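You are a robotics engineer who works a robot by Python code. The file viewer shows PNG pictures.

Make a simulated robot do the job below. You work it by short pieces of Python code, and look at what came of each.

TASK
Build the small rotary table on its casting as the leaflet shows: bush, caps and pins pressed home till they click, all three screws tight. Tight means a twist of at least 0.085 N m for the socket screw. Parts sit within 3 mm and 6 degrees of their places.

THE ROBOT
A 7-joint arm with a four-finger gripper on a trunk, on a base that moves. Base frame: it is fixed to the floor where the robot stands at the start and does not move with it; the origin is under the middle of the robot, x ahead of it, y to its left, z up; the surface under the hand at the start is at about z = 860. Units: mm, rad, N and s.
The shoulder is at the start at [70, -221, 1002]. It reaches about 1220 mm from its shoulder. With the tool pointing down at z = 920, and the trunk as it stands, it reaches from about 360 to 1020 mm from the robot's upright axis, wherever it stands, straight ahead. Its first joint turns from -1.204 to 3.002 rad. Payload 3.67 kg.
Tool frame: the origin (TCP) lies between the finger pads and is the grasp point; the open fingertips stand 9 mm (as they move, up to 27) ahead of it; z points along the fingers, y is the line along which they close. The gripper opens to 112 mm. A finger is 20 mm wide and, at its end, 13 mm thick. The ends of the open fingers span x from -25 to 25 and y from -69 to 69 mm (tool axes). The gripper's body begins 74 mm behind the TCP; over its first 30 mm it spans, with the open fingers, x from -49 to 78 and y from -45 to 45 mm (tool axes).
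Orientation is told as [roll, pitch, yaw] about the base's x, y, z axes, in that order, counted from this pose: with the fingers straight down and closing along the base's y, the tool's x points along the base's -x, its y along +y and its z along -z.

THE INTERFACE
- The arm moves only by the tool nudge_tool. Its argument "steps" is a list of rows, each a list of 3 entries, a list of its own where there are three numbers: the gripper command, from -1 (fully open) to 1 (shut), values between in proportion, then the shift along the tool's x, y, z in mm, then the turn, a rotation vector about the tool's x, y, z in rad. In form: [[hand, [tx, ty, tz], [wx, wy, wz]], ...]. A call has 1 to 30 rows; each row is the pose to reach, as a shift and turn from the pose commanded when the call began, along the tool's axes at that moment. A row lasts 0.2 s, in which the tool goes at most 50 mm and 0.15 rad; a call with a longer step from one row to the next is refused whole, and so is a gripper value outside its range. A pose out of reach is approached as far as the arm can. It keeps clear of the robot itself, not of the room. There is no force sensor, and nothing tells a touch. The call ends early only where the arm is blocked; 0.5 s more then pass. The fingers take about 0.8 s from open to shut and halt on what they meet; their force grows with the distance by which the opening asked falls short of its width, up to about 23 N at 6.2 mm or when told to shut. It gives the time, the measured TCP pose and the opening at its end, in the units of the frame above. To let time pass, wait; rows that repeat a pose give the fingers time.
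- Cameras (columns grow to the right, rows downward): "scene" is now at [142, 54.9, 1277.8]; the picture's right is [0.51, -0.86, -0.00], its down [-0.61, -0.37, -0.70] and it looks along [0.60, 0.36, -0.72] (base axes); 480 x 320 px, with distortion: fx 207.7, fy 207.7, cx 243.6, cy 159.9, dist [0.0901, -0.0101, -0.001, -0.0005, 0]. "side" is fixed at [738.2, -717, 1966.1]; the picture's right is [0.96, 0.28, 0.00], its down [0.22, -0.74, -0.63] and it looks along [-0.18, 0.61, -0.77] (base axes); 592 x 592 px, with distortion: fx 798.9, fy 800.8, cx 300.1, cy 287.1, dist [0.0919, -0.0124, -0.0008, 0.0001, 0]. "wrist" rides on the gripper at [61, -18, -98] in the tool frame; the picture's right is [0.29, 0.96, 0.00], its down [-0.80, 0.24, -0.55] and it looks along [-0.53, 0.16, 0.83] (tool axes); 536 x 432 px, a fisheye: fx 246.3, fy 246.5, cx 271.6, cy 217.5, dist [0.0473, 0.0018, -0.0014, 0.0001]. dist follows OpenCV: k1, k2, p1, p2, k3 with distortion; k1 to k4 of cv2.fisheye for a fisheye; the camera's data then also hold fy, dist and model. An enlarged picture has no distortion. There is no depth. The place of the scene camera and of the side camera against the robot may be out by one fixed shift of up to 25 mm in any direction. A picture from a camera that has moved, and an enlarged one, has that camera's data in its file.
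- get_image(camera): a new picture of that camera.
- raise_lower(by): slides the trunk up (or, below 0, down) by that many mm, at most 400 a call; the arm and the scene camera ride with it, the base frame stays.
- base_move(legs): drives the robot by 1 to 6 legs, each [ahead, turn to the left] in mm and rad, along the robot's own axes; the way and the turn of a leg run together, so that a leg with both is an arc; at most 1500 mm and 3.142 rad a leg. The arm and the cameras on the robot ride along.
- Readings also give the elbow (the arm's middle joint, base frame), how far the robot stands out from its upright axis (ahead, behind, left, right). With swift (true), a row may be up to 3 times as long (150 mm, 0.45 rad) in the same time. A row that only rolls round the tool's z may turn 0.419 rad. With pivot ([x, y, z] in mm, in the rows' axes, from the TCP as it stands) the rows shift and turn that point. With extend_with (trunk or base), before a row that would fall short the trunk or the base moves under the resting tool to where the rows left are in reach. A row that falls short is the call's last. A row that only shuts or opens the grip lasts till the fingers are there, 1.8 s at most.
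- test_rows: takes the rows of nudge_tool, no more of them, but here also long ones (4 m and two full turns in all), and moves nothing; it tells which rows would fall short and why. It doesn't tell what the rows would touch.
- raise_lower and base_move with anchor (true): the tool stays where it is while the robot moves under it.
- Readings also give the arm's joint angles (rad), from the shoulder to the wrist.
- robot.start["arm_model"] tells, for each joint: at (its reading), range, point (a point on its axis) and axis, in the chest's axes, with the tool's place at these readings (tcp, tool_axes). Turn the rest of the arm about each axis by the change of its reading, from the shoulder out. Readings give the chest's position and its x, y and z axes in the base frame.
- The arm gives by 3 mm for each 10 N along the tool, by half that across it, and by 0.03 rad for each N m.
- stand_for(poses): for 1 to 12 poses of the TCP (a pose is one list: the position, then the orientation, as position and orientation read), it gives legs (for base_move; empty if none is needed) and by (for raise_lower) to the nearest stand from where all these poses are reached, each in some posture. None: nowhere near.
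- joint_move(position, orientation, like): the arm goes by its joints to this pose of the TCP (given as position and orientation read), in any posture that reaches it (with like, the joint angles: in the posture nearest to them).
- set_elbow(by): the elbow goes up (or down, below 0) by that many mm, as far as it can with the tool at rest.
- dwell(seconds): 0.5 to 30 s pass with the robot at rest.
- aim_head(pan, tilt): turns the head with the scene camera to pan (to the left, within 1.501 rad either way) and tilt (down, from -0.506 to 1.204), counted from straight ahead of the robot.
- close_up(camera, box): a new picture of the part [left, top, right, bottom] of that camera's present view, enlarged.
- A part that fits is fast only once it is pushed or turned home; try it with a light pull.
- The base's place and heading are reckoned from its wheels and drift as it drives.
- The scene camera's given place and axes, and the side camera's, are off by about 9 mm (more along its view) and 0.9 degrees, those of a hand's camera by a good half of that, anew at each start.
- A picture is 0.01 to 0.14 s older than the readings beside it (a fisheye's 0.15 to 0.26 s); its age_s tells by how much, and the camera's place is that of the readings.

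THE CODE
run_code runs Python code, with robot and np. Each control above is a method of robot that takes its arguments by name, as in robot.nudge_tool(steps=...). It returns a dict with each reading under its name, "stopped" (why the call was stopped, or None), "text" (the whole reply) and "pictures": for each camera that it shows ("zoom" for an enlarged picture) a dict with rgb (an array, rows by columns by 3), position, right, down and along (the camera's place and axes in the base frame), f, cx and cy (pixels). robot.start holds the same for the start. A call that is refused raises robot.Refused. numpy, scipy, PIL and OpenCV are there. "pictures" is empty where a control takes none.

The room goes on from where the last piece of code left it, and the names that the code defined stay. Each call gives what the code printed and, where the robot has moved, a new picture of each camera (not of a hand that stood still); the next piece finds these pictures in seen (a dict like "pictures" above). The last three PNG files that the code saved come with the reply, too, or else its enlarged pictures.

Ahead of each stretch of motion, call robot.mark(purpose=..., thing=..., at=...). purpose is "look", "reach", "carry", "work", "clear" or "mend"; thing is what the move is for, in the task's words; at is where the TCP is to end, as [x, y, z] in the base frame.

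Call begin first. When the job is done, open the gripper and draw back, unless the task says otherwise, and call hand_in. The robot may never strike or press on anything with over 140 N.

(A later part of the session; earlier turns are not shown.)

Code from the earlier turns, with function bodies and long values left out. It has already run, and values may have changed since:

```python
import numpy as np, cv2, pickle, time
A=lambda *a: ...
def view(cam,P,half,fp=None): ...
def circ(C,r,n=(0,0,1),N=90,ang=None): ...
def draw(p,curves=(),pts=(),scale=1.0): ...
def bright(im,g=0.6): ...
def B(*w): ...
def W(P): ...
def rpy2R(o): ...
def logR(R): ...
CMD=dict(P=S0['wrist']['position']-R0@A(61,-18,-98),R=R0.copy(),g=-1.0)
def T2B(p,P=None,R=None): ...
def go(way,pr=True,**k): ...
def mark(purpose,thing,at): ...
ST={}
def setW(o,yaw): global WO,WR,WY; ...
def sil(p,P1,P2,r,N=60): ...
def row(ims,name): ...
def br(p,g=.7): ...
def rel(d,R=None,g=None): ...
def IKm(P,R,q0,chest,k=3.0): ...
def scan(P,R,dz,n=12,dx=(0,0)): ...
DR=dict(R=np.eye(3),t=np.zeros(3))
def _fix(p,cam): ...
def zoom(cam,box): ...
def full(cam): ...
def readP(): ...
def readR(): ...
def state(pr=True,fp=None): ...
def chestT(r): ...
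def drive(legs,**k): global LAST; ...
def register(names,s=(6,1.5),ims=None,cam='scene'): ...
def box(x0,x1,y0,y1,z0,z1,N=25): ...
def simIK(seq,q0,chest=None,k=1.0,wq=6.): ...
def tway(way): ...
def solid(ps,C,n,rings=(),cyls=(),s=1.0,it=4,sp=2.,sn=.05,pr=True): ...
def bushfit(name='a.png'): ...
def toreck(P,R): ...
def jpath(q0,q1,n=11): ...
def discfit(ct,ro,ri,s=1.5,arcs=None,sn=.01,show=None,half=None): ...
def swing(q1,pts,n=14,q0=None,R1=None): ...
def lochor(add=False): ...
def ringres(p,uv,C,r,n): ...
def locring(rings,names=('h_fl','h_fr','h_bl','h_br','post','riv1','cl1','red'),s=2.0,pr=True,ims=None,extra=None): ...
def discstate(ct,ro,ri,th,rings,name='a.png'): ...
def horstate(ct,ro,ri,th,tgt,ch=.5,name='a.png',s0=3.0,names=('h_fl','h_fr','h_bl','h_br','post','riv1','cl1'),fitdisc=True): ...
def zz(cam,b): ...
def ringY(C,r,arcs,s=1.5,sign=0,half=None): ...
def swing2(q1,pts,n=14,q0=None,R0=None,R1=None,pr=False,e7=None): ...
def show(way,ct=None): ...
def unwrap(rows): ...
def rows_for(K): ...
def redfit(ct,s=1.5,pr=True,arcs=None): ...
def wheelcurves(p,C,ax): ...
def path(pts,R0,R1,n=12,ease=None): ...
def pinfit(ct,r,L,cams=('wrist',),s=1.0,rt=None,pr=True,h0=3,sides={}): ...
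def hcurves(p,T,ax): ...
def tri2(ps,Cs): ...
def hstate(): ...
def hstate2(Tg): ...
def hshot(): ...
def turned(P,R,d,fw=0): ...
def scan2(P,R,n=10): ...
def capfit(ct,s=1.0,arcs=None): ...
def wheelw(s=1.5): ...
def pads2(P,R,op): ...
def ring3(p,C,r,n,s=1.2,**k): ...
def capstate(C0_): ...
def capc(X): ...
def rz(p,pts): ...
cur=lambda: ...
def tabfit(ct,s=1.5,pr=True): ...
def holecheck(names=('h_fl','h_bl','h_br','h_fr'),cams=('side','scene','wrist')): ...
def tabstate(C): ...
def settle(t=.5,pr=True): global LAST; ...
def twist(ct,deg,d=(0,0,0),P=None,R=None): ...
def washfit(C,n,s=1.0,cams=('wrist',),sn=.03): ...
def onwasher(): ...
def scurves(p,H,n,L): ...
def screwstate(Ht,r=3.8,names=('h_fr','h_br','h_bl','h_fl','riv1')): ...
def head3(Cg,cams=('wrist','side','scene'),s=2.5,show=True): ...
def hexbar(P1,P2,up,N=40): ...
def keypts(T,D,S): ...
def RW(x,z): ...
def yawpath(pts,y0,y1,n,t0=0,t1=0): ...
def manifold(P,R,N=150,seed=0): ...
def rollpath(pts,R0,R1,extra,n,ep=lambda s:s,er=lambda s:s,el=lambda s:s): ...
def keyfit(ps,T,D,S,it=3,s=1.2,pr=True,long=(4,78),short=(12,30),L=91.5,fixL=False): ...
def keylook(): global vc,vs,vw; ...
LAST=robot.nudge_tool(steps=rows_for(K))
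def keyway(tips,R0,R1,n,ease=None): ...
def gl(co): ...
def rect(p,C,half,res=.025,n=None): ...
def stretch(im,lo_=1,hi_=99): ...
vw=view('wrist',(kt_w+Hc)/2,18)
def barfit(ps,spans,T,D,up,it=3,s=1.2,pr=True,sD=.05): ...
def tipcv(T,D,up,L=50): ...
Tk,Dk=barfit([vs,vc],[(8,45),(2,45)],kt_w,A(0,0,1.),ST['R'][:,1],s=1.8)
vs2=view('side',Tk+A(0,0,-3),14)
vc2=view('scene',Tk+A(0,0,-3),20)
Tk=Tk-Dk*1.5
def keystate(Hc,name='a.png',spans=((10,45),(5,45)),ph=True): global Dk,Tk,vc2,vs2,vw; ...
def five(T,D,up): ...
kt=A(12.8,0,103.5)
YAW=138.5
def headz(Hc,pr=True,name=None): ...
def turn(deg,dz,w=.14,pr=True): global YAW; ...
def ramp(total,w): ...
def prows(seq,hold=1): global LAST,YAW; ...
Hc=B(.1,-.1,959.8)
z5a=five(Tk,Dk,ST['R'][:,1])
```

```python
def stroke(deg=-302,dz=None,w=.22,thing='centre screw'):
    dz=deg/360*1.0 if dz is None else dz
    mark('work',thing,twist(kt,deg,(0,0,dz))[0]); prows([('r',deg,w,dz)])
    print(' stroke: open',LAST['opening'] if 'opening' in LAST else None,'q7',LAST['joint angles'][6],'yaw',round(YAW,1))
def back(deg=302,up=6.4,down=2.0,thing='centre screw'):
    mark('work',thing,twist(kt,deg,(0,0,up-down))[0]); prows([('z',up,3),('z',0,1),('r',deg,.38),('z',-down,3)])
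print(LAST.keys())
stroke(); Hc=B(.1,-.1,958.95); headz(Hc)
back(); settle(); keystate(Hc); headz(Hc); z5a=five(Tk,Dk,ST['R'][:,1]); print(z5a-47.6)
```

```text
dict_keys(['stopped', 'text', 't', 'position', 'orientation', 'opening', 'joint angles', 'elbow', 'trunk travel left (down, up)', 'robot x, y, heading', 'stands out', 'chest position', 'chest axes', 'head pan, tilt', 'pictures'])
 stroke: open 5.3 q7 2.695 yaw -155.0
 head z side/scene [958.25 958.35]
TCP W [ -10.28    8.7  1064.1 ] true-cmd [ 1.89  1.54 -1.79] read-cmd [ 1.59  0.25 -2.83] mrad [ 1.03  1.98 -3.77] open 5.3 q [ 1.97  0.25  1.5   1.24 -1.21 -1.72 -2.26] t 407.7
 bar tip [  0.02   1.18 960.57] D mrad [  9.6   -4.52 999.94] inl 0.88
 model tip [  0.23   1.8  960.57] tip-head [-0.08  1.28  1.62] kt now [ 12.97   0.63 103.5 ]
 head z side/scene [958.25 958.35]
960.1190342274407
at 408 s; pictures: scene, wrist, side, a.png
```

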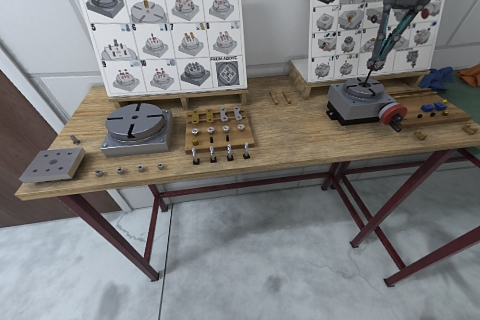

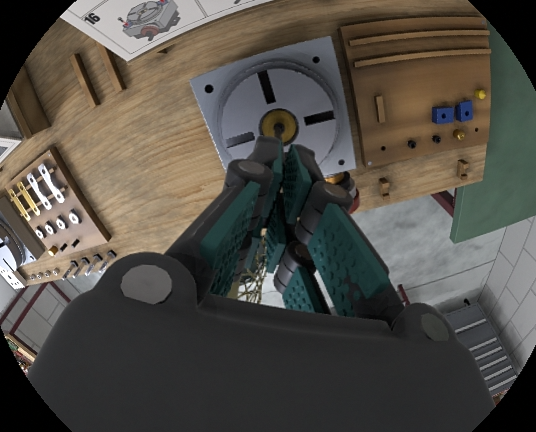

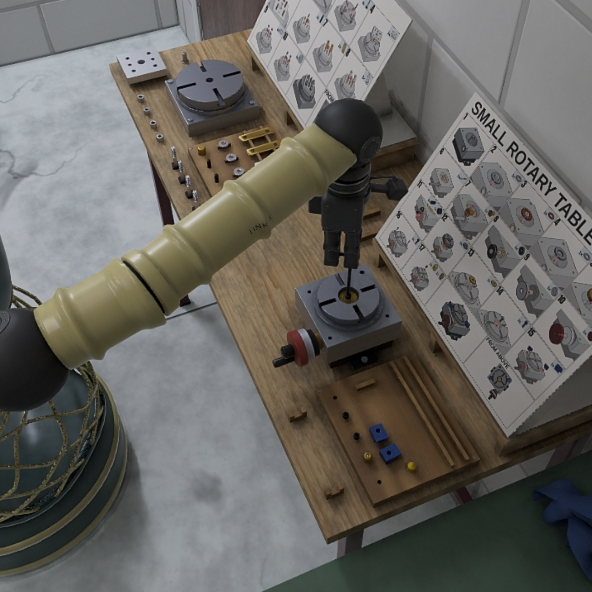

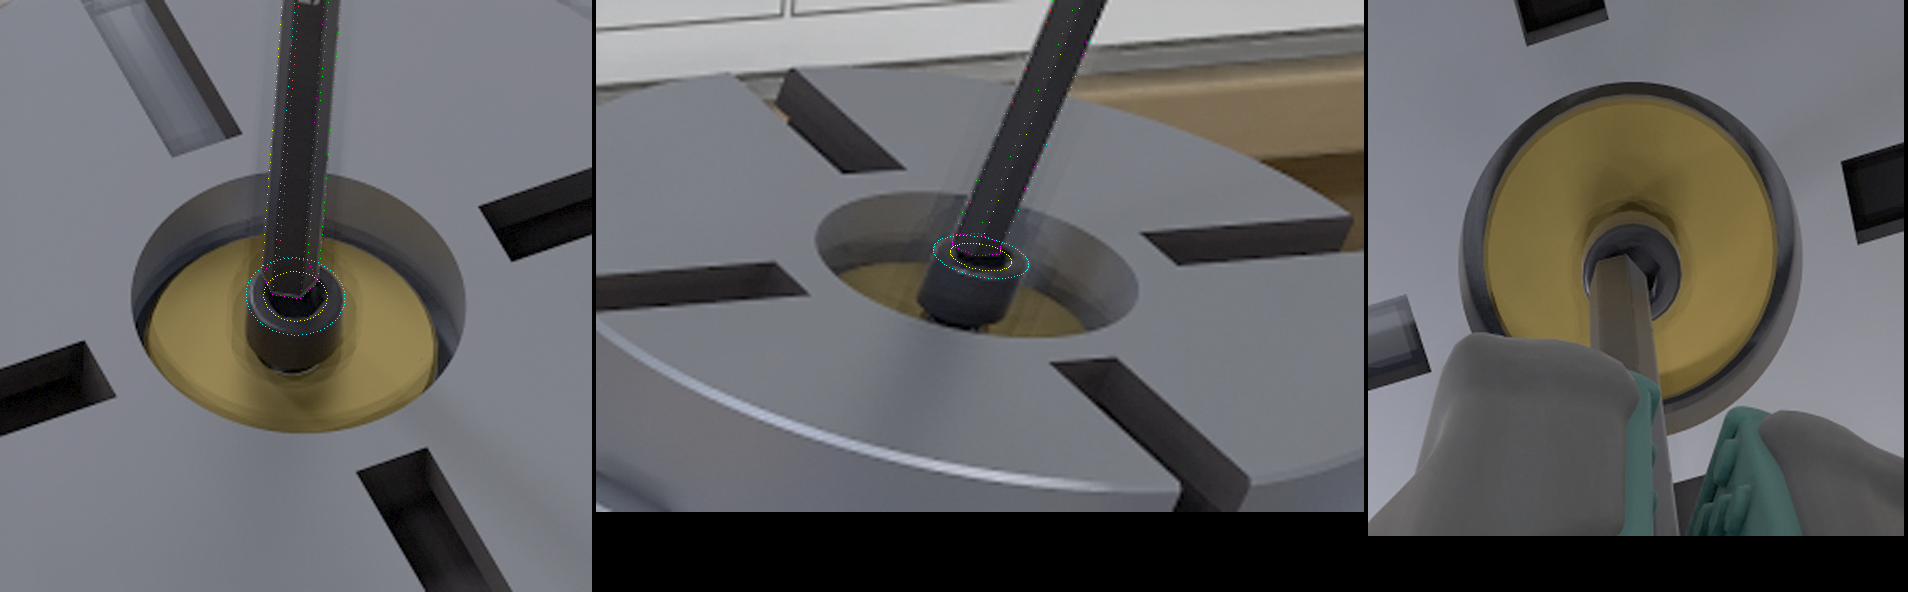

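```python
def tipz5():
    z=five(Tk,Dk,ST['R'][:,1]); return None if z is None else z-47.5
mark('work','centre screw',CMD['P']+A(0,0,-4.6))
go([rel([0,0,-1.9]),rel([0,-.3,-2.3]),rel([0,-.6,-2.8])],v=.6); settle(); keystate(Hc); z_=tipz5(); print('depth',W(Hc)[2]-z_)
if W(Hc)[2]-z_>.6 and np.linalg.norm((Tk-Hc)[:2])<.7:
    go([rel([0,.3,-1.9])],v=.8); settle(); keystate(Hc,'b.png'); print('depth',W(Hc)[2]-tipz5())
```

```text
TCP W [ -11.41    7.84 1060.43] true-cmd [ 0.76  1.28 -2.66] read-cmd [ 3.19 -0.35 -3.53] mrad [ 0.32  2.71 -4.01] open 5.3 q [ 1.97  0.26  1.5   1.24 -1.22 -1.72 -2.26] t 409.0
TCP W [ -11.47    7.89 1060.42] true-cmd [ 0.69  1.33 -2.67] read-cmd [ 3.19 -0.35 -3.53] mrad [ 0.24  2.62 -3.98] open 5.3 q [ 1.97  0.26  1.5   1.24 -1.22 -1.72 -2.26] t 409.5
 bar tip [  0.17  -0.29 956.87] D mrad [  7.82   1.8  999.97] inl 0.82
 model tip [ -1.04   0.9  956.89] tip-head [ 0.07 -0.19 -2.08] kt now [ 14.46   0.33 103.52]
depth 1.842593753745291
TCP W [ -11.46    6.48 1059.13] true-cmd [ 0.7  -0.38 -2.06] read-cmd [ 1.53 -0.3  -3.23] mrad [-2.74  3.58 -4.08] open 5.3 q [ 1.97  0.26  1.49  1.24 -1.22 -1.72 -2.26] t 410.4
TCP W [ -11.43    6.41 1059.05] true-cmd [ 0.74 -0.46 -2.14] read-cmd [ 1.67 -0.29 -3.23] mrad [-2.77  3.97 -3.96] open 5.3 q [ 1.97  0.26  1.49  1.24 -1.22 -1.72 -2.26] t 410.9
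 bar tip [  0.08  -0.33 955.52] D mrad [  9.75   4.72 999.94] inl 0.80
 model tip [ -1.13  -0.89 955.53] tip-head [-0.02 -0.23 -3.43] kt now [ 13.5   -1.14 103.5 ]
depth 3.757565190703531
at 411 s; pictures: scene, wrist, side, a.png, b.png
```

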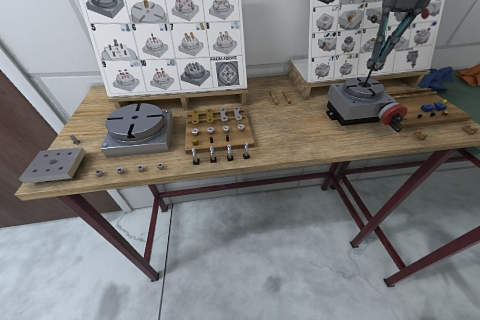

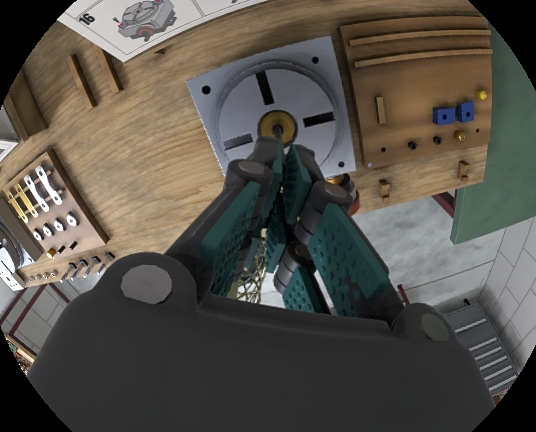

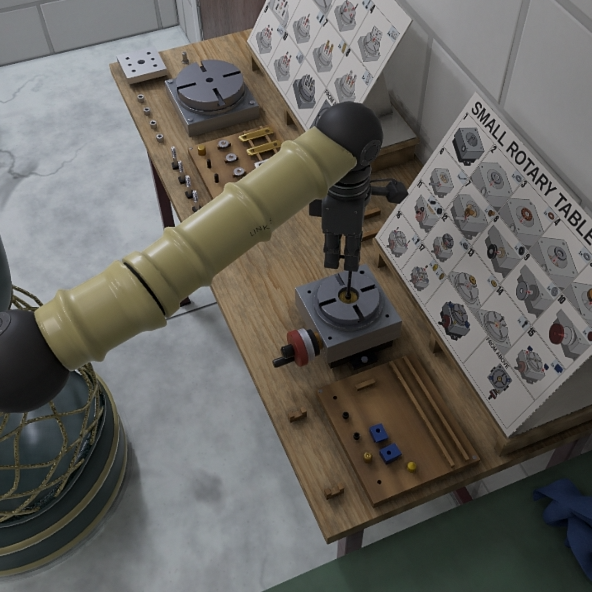

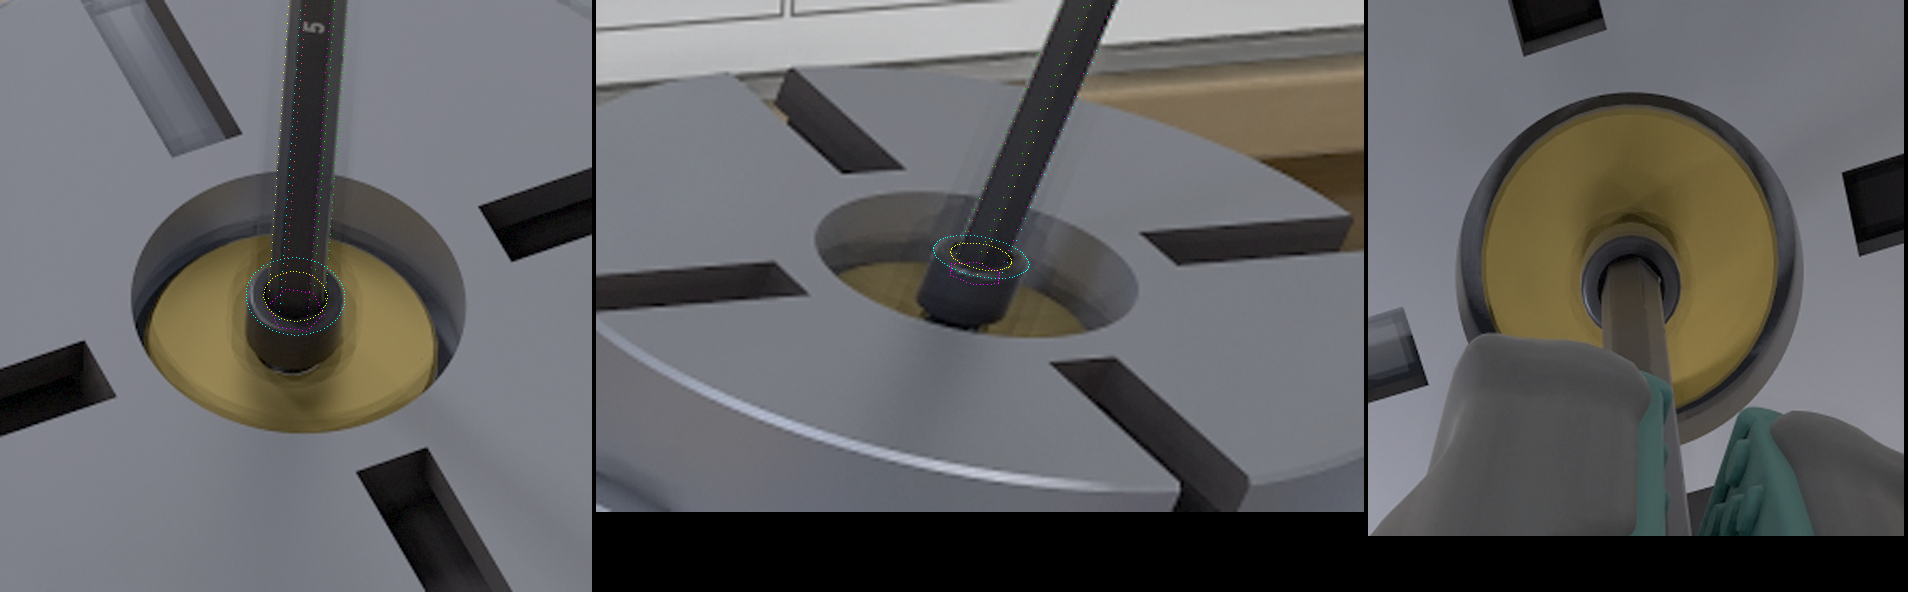

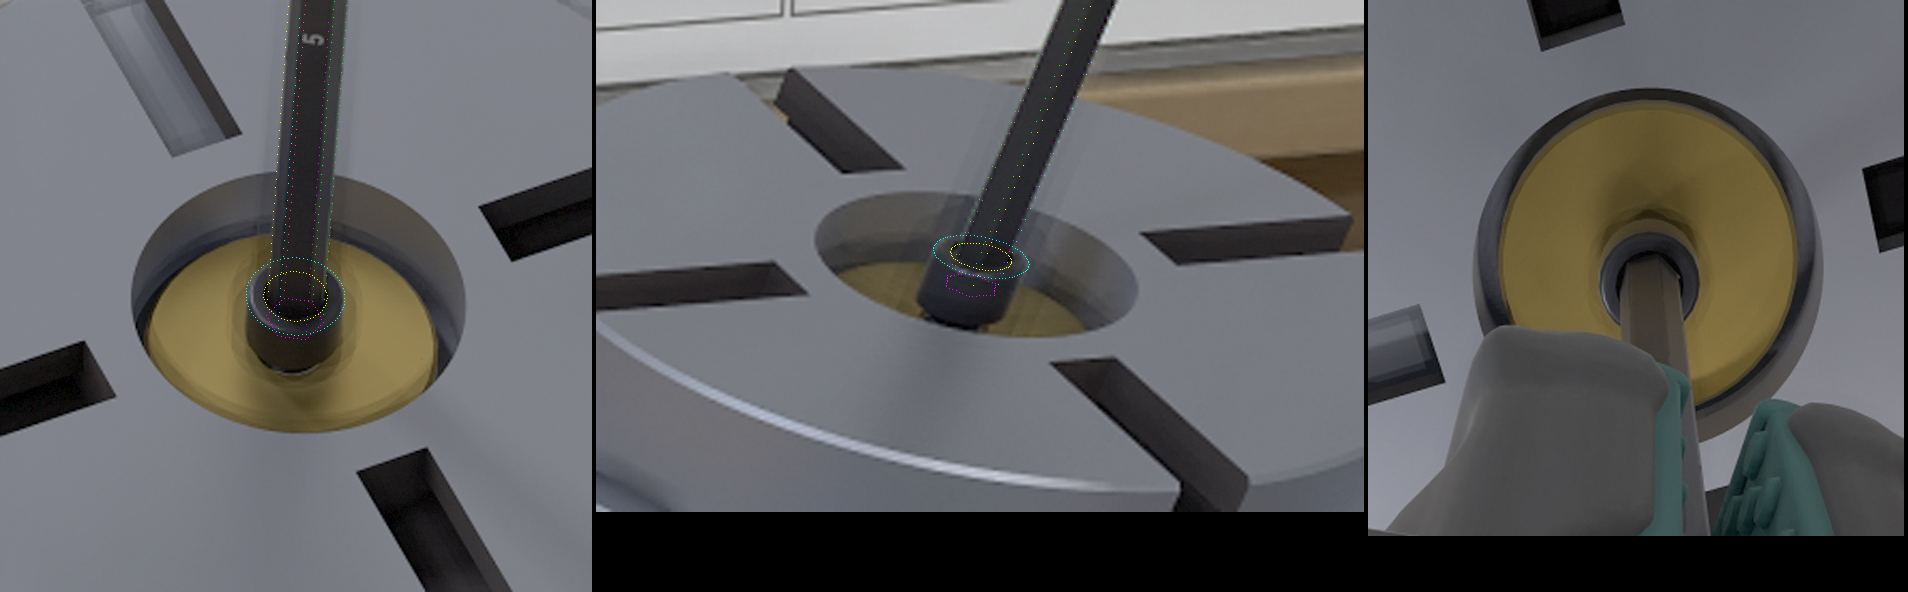

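```python
def depth():
    z=tipz5(); zm=W(Tk)[2]
    return W(Hc)[2]-(zm if z is None or abs(z-zm)>1.5 else (z+zm)/2)
def enter(thing='centre screw',full_=3.5):
    keystate(Hc,ph=False); h=-depth(); e=((Tk-Hc)@WR)[:2]; n=np.linalg.norm(e); print(' hover',round(h,2),e)
    if n>2.2 or h<-.3: print('not entering'); keystate(Hc); return False
    c=-e/n*max(0,min(.6+(n-1.3)*.8,n*.45)) if n>.45 else 0*e
    mark('work',thing,CMD['P']+A(0,0,-h-full_))
    go([rel([0,0,-h-.5]),rel([*c/2,-h-.9]),rel([*c,-h-1.4])],v=.7,pr=False); settle(pr=False); keystate(Hc,ph=False); d=depth(); print(' depth',round(d,2))
    if d<.7 or np.linalg.norm((Tk-Hc)[:2])>.75: print('not in'); keystate(Hc); return False
    go([rel([*(-c/2),-(full_-1.5)])],v=1,pr=False); state(False); return True
stroke(); Hc=B(.1,-.1,958.1); headz(Hc)
back(); settle(pr=False); ok=enter(); keystate(Hc); print(ok,depth())
```

```text
stroke: open 5.3 q7 2.695 yaw -155.0
 head z side/scene [957.5 957.4]
 bar tip [ -4.83   4.   959.36] D mrad [  7.19   0.73 999.97] inl 0.71
 model tip [ -3.17   2.28 959.34] tip-head [-4.93  4.1   1.26] kt now [ 10.47  -0.53 103.49]
 hover 1.26 [-4.93  4.1 ]
not entering
 bar tip [ -4.81   3.97 959.36] D mrad [  6.17   1.82 999.98] inl 0.72
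 model tip [ -3.17   2.28 959.34] tip-head [-4.91  4.07  1.26] kt now [ 10.5   -0.52 103.49]
 bar tip [ -4.81   3.99 959.37] D mrad [  6.43   1.41 999.98] inl 0.69
 model tip [ -3.17   2.28 959.34] tip-head [-4.91  4.09  1.27] kt now [ 10.49  -0.53 103.48]
False -1.2659006036377605
at 422 s; pictures: scene, wrist, side, a.png
```

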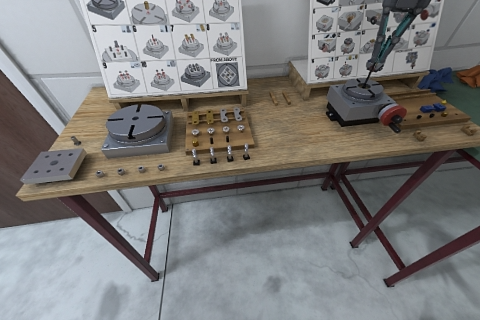

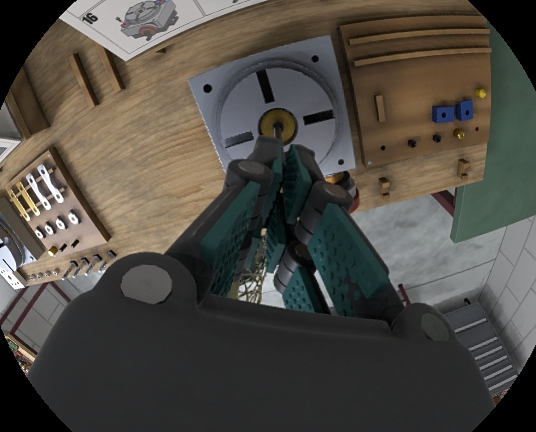

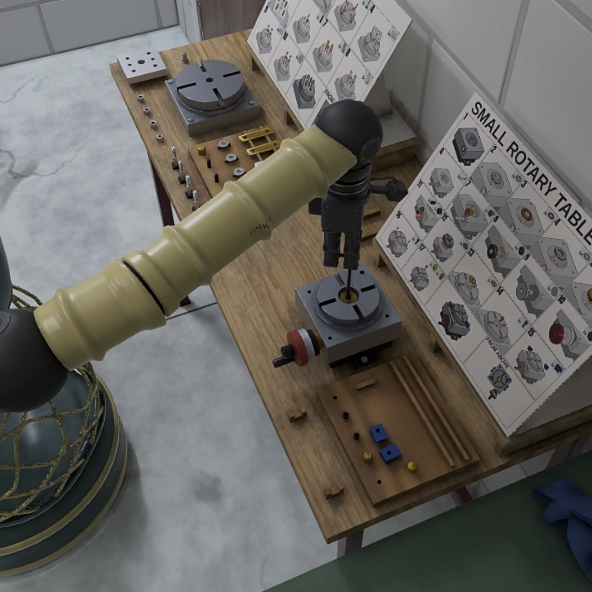

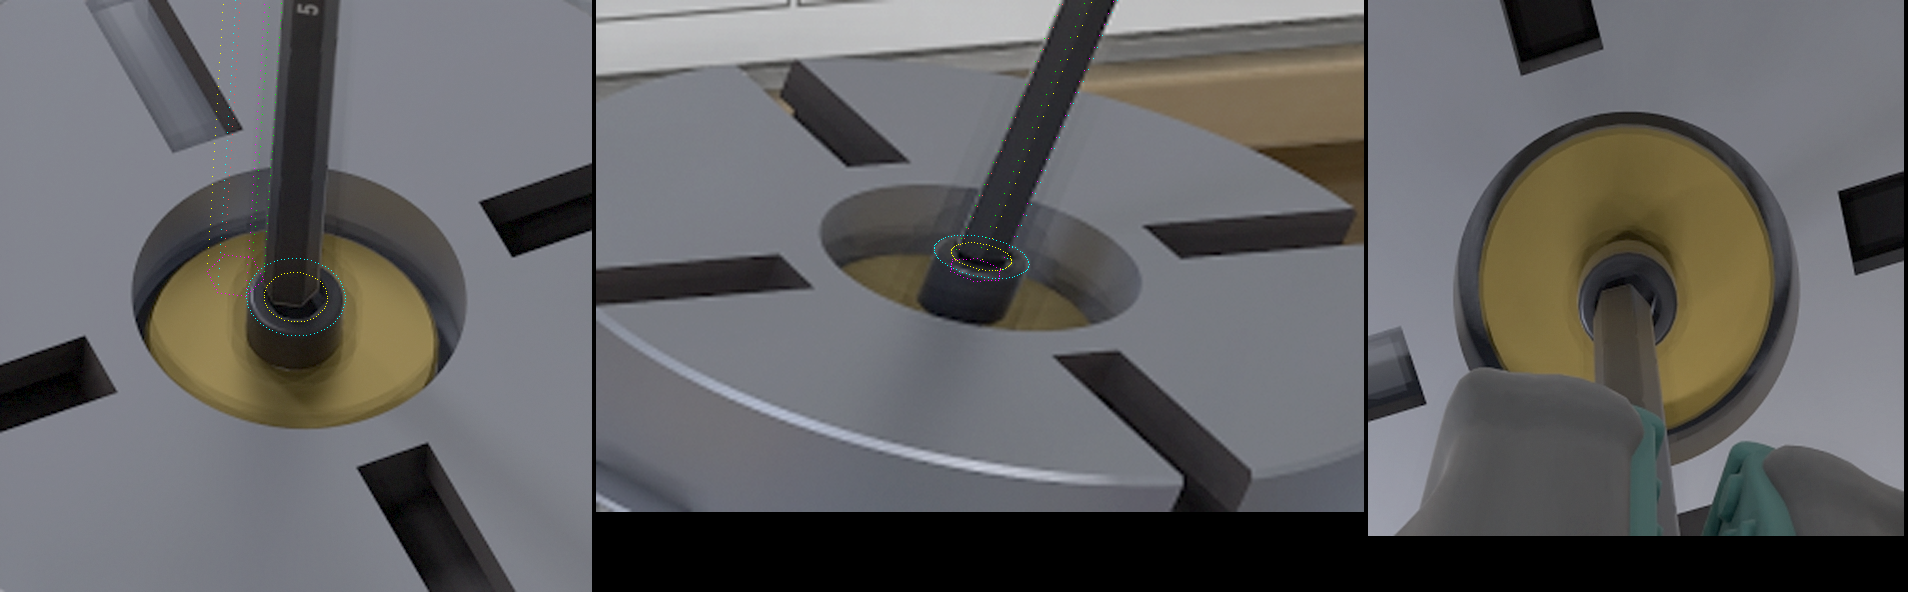

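```python
KOFF=WR@A(.5,.1,0)+A(0,0,-2.3)
def keystate(Hc,name='a.png',spans=((10,45),(5,45)),ph=True):
    global Tk,Dk,vs2,vc2,vw
    Tn=T2B(kt,CMD['P']+KOFF,CMD['R']); Tn[2]=.5*Tn[2]+.5*T2B(kt,ST['P'],ST['R'])[2]
    a_=view('side',Tn+A(0,0,17),34); b_=view('scene',Tn+A(0,0,17),42)
    Tk,Dk=barfit([a_,b_],spans,Tn,-CMD['R'][:,2],CMD['R'][:,1],s=1.8,it=4,pr=False)
    print(' tip-head',(Tk-Hc)@WR,'D',(Dk@WR*1000)[:2],'cmd tip-head',(Tn-Hc)@WR)
    if ph:
        cv=tipcv(Tk,Dk,ST['R'][:,1])+[circ(Hc,5,A(0,0,1.),80),circ(Hc,3.2,A(0,0,1.),60)]
        vs2=view('side',Hc,12); vc2=view('scene',Hc,18); vw=view('wrist',Hc,14)
        row([draw(dict(vs2,rgb=bright(vs2['rgb'],.6)),cv),draw(dict(vc2,rgb=bright(vc2['rgb'],.7)),cv,scale=1.6),bright(vw['rgb'],.7)],name)
ok=enter(); keystate(Hc); print(ok,depth())
```

```text
tip-head [-0.39  0.41  1.04] D [4.97 0.91] cmd tip-head [-1.03  0.09  1.04]
 hover 0.91 [-0.39  0.41]
 tip-head [-0.01 -0.05 -1.35] D [4.89 5.81] cmd tip-head [-1.02  0.08 -1.35]
 depth 1.21
 tip-head [-0.06 -0.18 -3.41] D [2.93 7.65] cmd tip-head [-1.03  0.09 -3.41]
True 3.2446824712386615
at 425 s; pictures: scene, wrist, side, a.png
```

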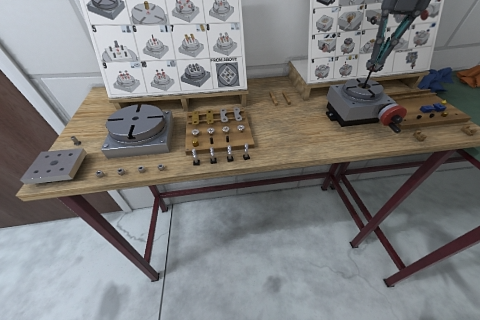

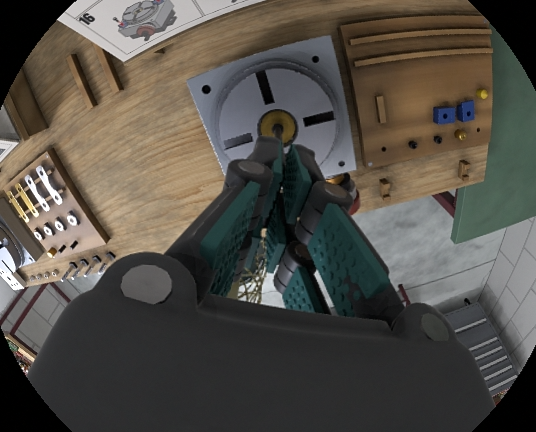

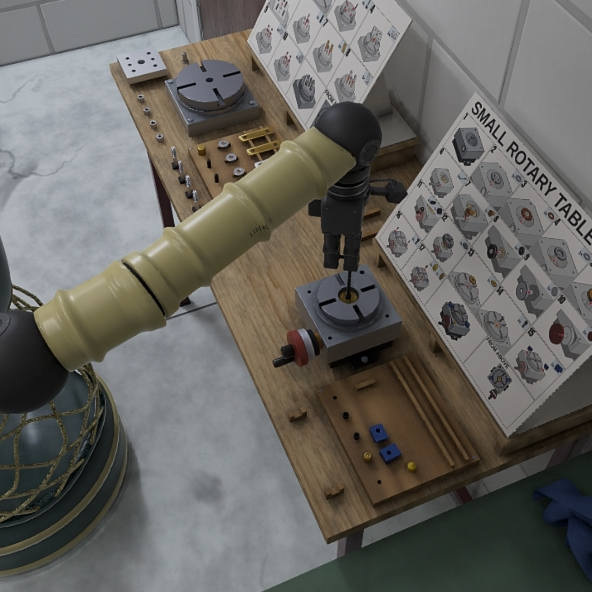

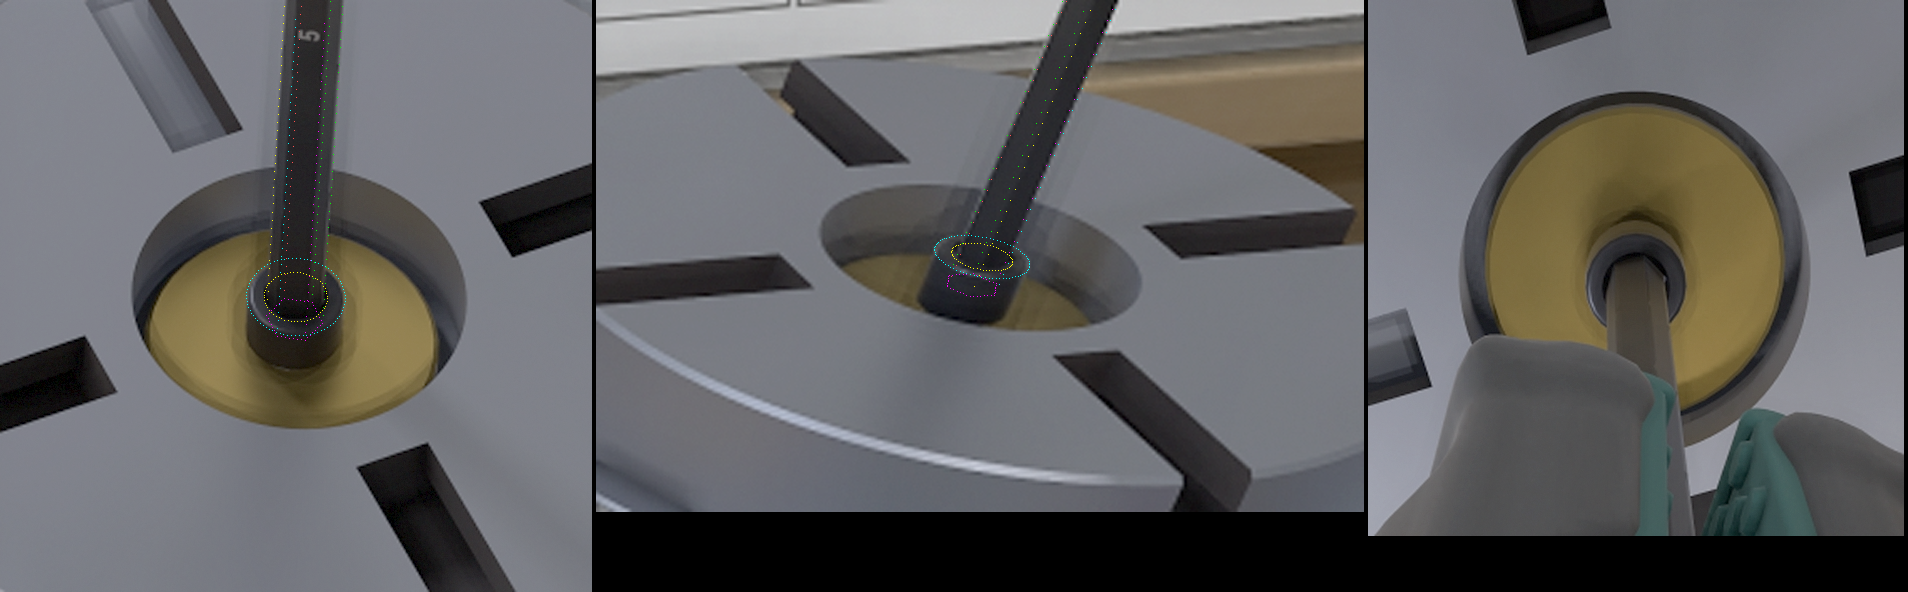

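```python
stroke(); Hc=B(.1,-.1,957.27); headz(Hc)
if LAST['opening']<5.8:
    back(); settle(pr=False); ok=enter(); keystate(Hc); print(ok,depth())
```

```text
stroke: open 5.3 q7 2.704 yaw -155.0
 head z side/scene [956.72 956.47]
 tip-head [0.47 0.26 1.28] D [5.5  4.05] cmd tip-head [-1.03  0.09  1.28]
 hover 1.19 [0.47 0.26]
 tip-head [-0.13 -0.37 -1.46] D [2.63 4.12] cmd tip-head [-1.03  0.09 -1.46]
 depth 1.49
 tip-head [-0.06 -0.27 -3.59] D [5.18 9.52] cmd tip-head [-1.03  0.09 -3.59]
True 3.5887418392637755
at 438 s; pictures: scene, wrist, side, a.png
```

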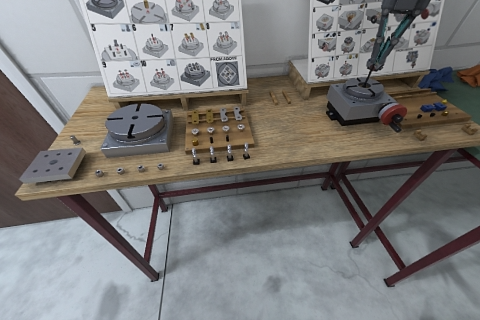

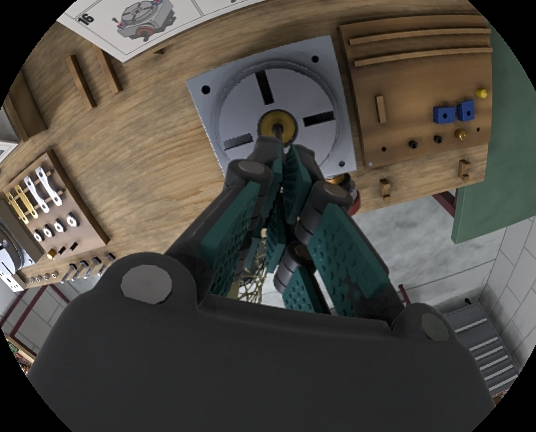

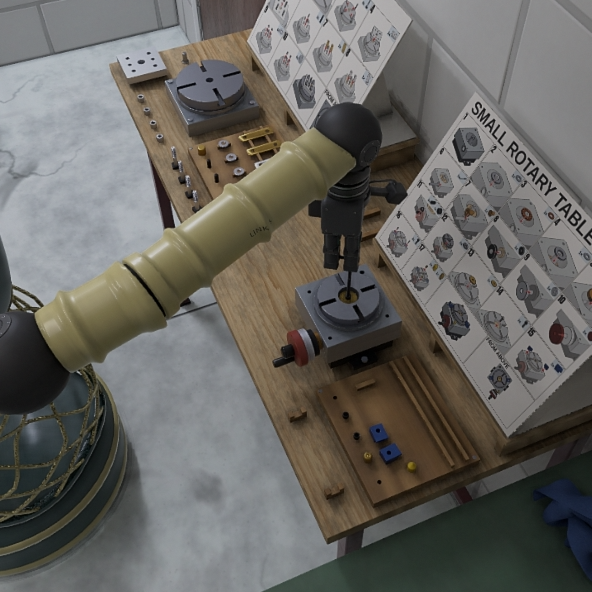

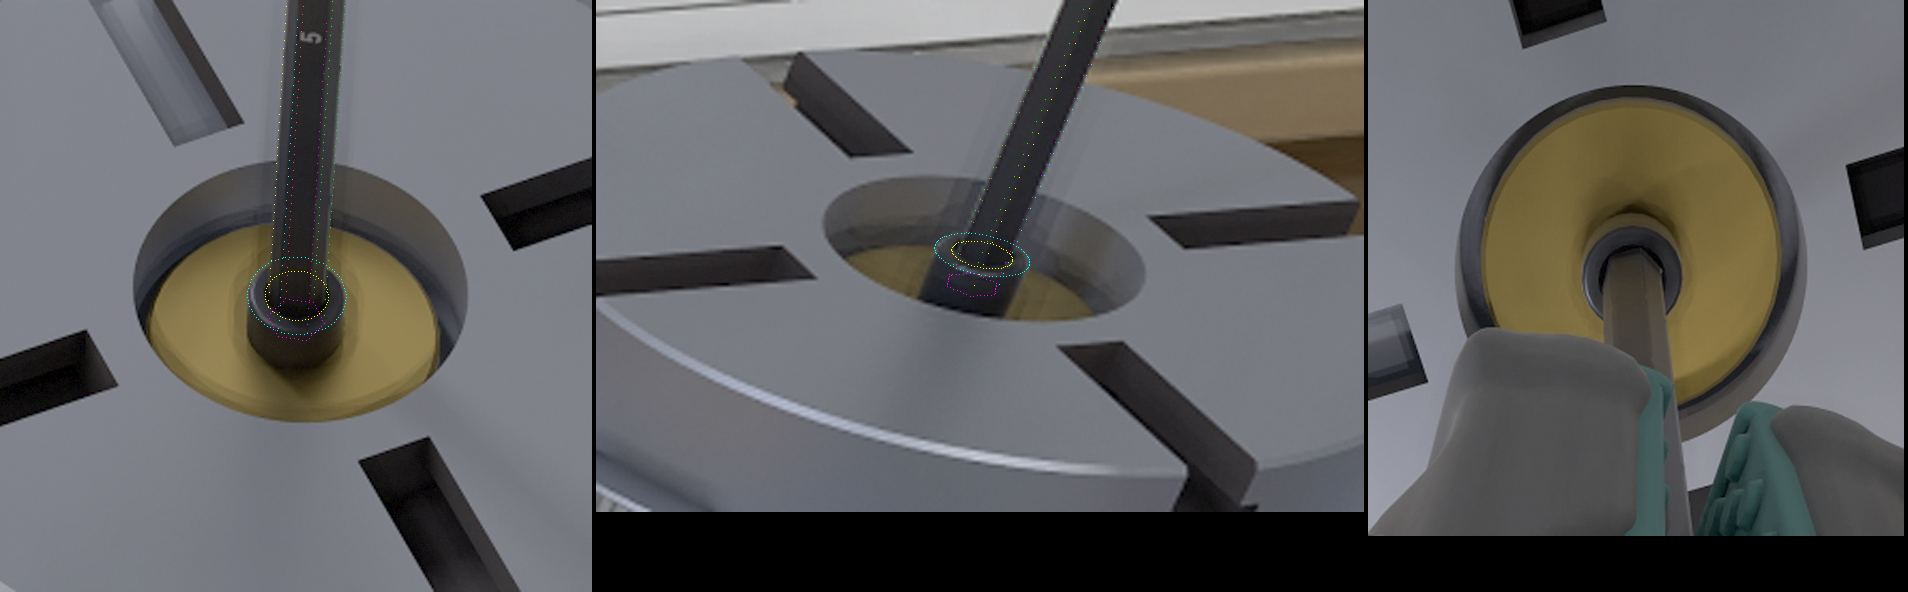

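```python
def rollerr():
    Rr=DR['R']@rpy2R(LAST['orientation']); return logR(CMD['R'].T@Rr)[2]*1000
def snug(first,step=15,thing='centre screw',lim=-156,op0=5.3):
    mark('work',thing,twist(kt,max(lim-YAW,-300),(0,0,-.8))[0])
    if first: prows([('r',-first,.2,-first/360)]); print(round(YAW,1),LAST['opening'],round(rollerr(),1))
    while YAW-step>=lim and LAST['opening']<op0+.25:
        prows([('r',-step,.1,-step/360)]); print(round(YAW,1),LAST['opening'],round(rollerr(),1))
snug(170); settle(); Hc=B(.1,-.1,957.27-(147-YAW)/360); keystate(Hc); headz(Hc)
```

```text
-23.0 5.3 -1.5
-38.0 5.3 -2.3
-53.0 5.3 1.9
-68.0 5.3 2.1
-83.0 5.3 0.3
-98.0 5.3 -1.5
-113.0 5.3 0.7
-128.0 5.3 -7.1
-143.0 5.5 -7.9
TCP W [ -10.62   -7.79 1056.34] true-cmd [ 1.03  0.03 -2.26] read-cmd [ 1.75  0.24 -3.04] mrad [0.6  3.02 5.62] open 5.5 q [ 2.33  0.1   0.81  1.23 -0.62 -1.37  2.51] t 451.3
 tip-head [ 0.18 -0.21 -3.65] D [-2.65 16.74] cmd tip-head [-1.03  0.09 -3.65]
 head z side/scene [956.06 955.96]
at 451 s; pictures: scene, wrist, side, a.png
```

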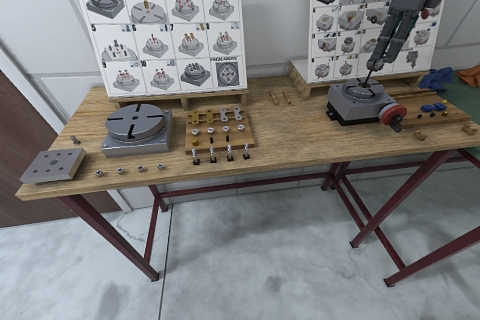

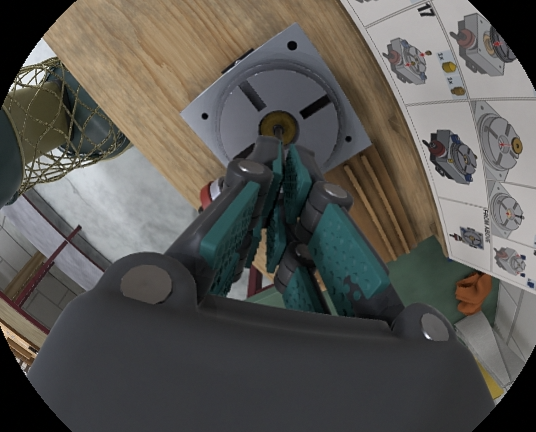

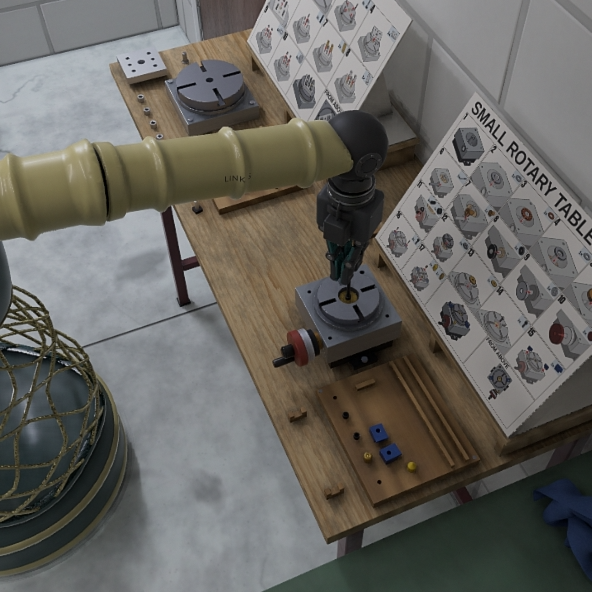

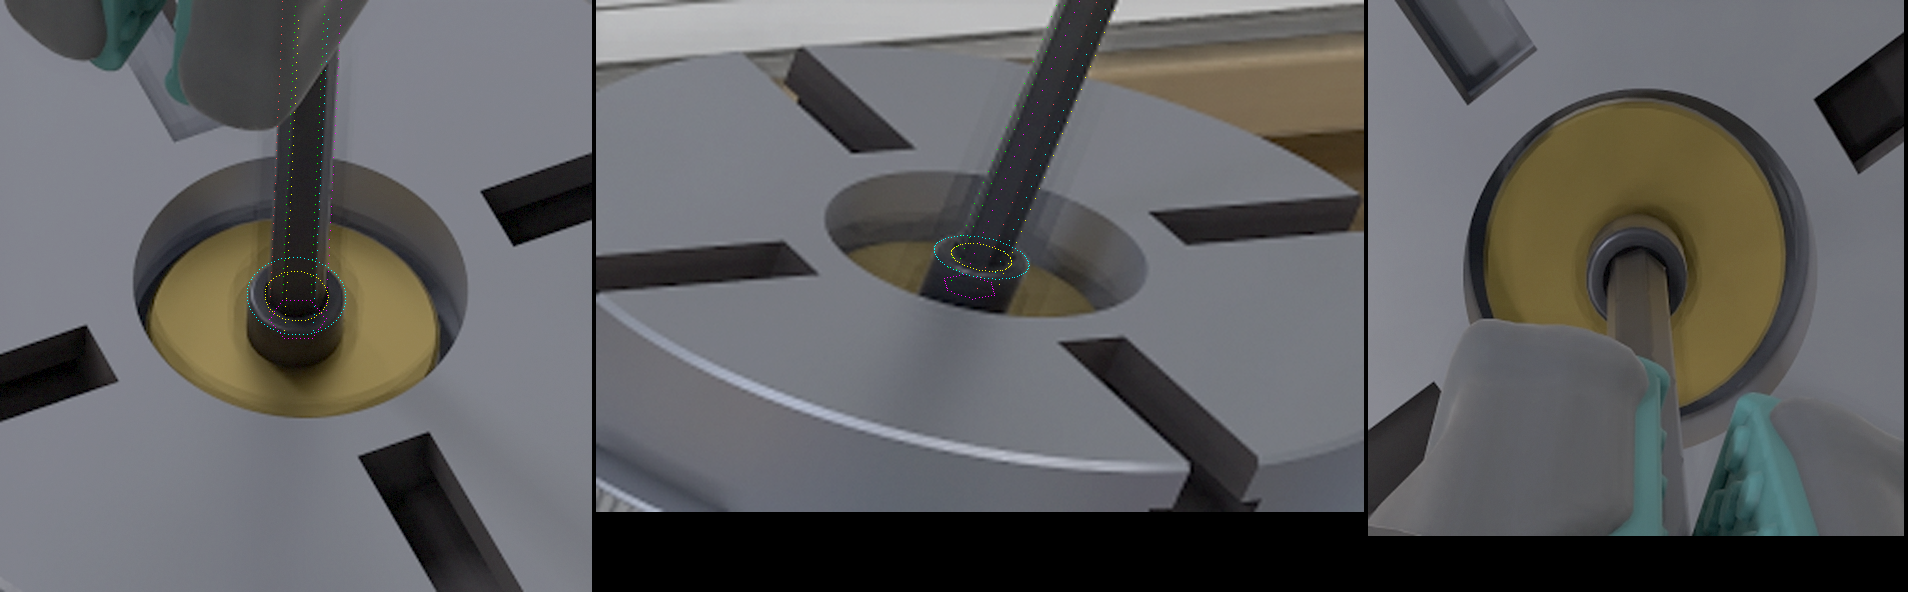

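```python
for k in range(3):
    prows([('r',-7,.1,0)]); print(round(YAW,1),LAST['opening'],round(rollerr(),1),LAST['joint angles'][6])
    if LAST['opening']>6.1: break
settle(); keystate(Hc); headz(Hc)
v=view('wrist',T2B(A(0,0,10),ST['P'],ST['R']),35); row([bright(v['rgb'],.6)],'b.png')
```

```text
-150.0 5.5 -5.1 2.628
-157.0 5.5 -7.2 2.742
-164.0 5.9 -7.4 2.833
TCP W [ -13.53   -3.89 1057.02] true-cmd [ 0.2  -0.25 -1.59] read-cmd [ 0.97  0.13 -2.14] mrad [ 3.14 -0.66  6.6 ] open 5.9 q [ 2.37  0.06  0.73  1.24 -0.53 -1.33  2.83] t 454.5
 tip-head [-0.03 -0.07 -3.3 ] D [ 3.84 12.94] cmd tip-head [-1.03  0.09 -3.29]
 head z side/scene [956.06 955.86]
at 454 s; pictures: scene, wrist, side, a.png, b.png
```

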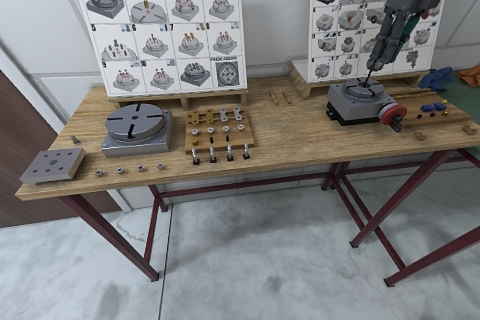

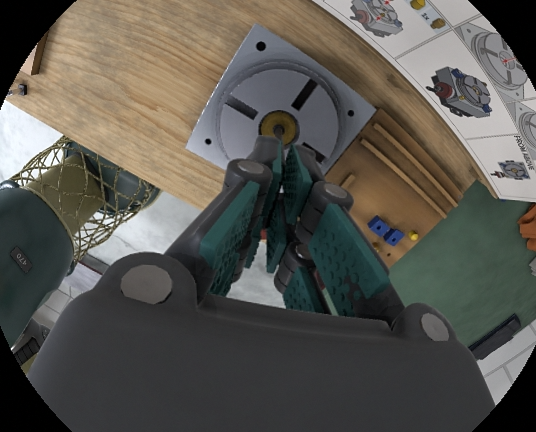

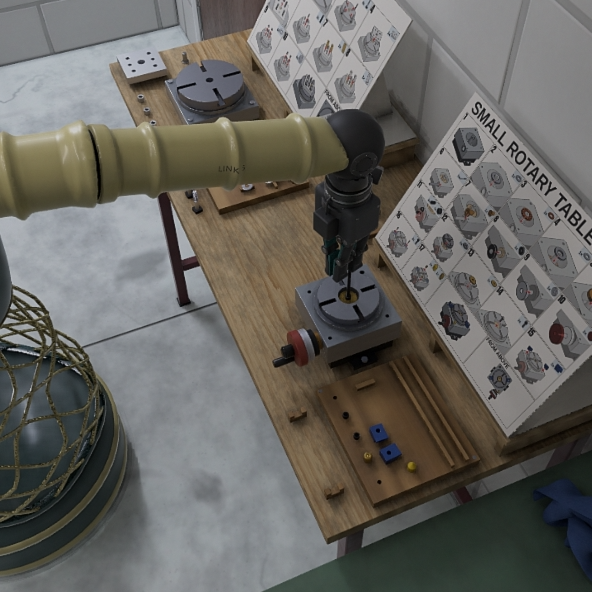

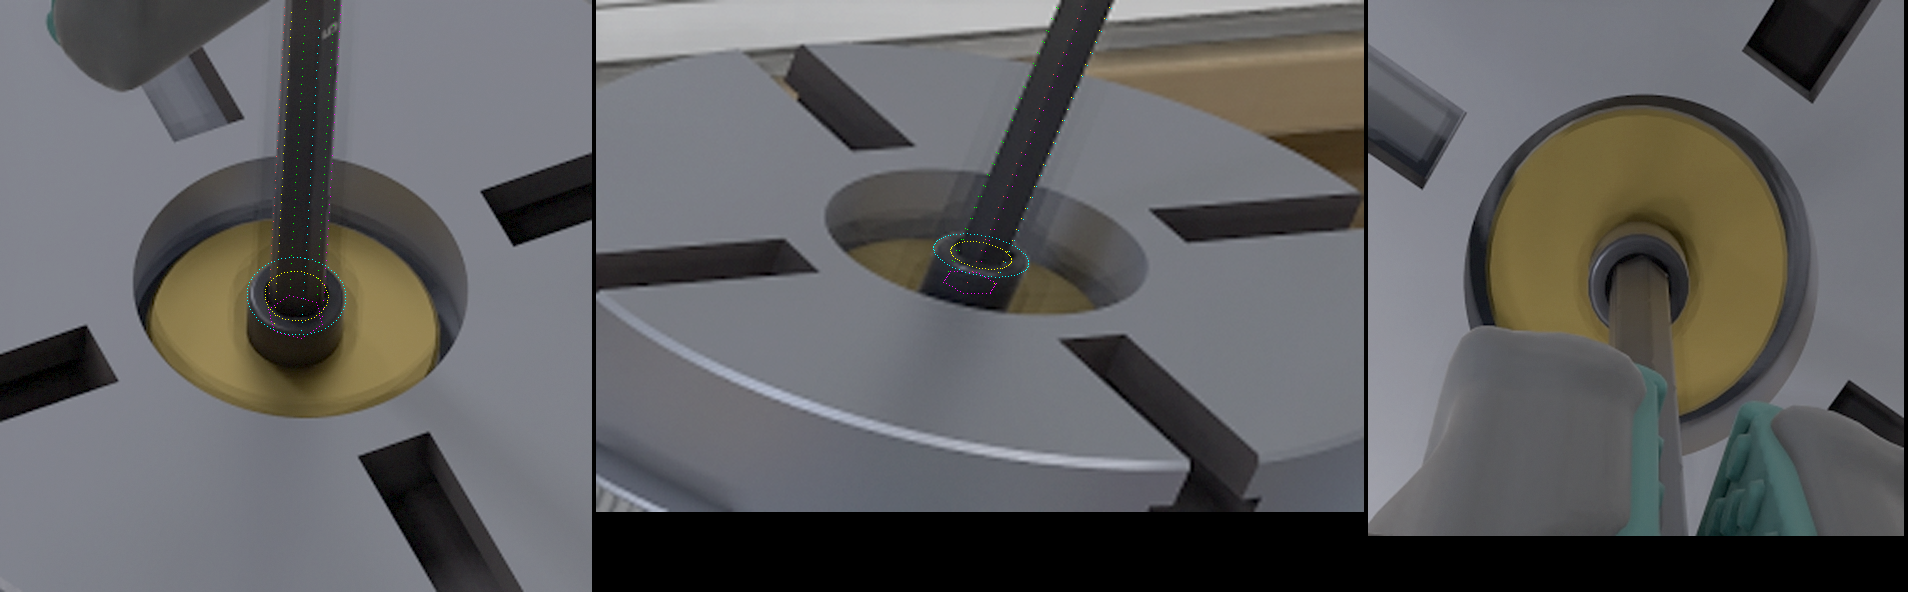

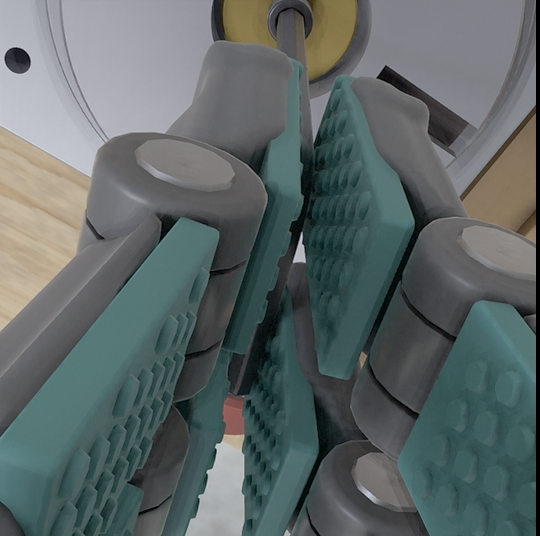

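```python
prows([('r',-7,.1,0)]); print(round(YAW,1),LAST['opening'],round(rollerr(),1),LAST['joint angles'][6])
settle(); print(round(rollerr(),1)); keystate(Hc); headz(Hc)
v=view('wrist',T2B(A(0,0,10),ST['P'],ST['R']),35); row([bright(v['rgb'],.6)],'b.png')
```

```text
-171.0 6.4 -15.6 2.902
TCP W [ -14.69   -1.6  1056.16] true-cmd [-0.62  0.52 -2.45] read-cmd [ 1.06  0.5  -2.34] mrad [-0.69  1.37 11.95] open 6.4 q [ 2.41  0.02  0.65  1.25 -0.45 -1.31  2.9 ] t 455.6
-15.6
 tip-head [ 0.2   0.18 -3.75] D [-1.8  9.3] cmd tip-head [-1.03  0.09 -3.74]
 head z side/scene [956.06 955.86]
at 456 s; pictures: scene, wrist, side, a.png, b.png
```

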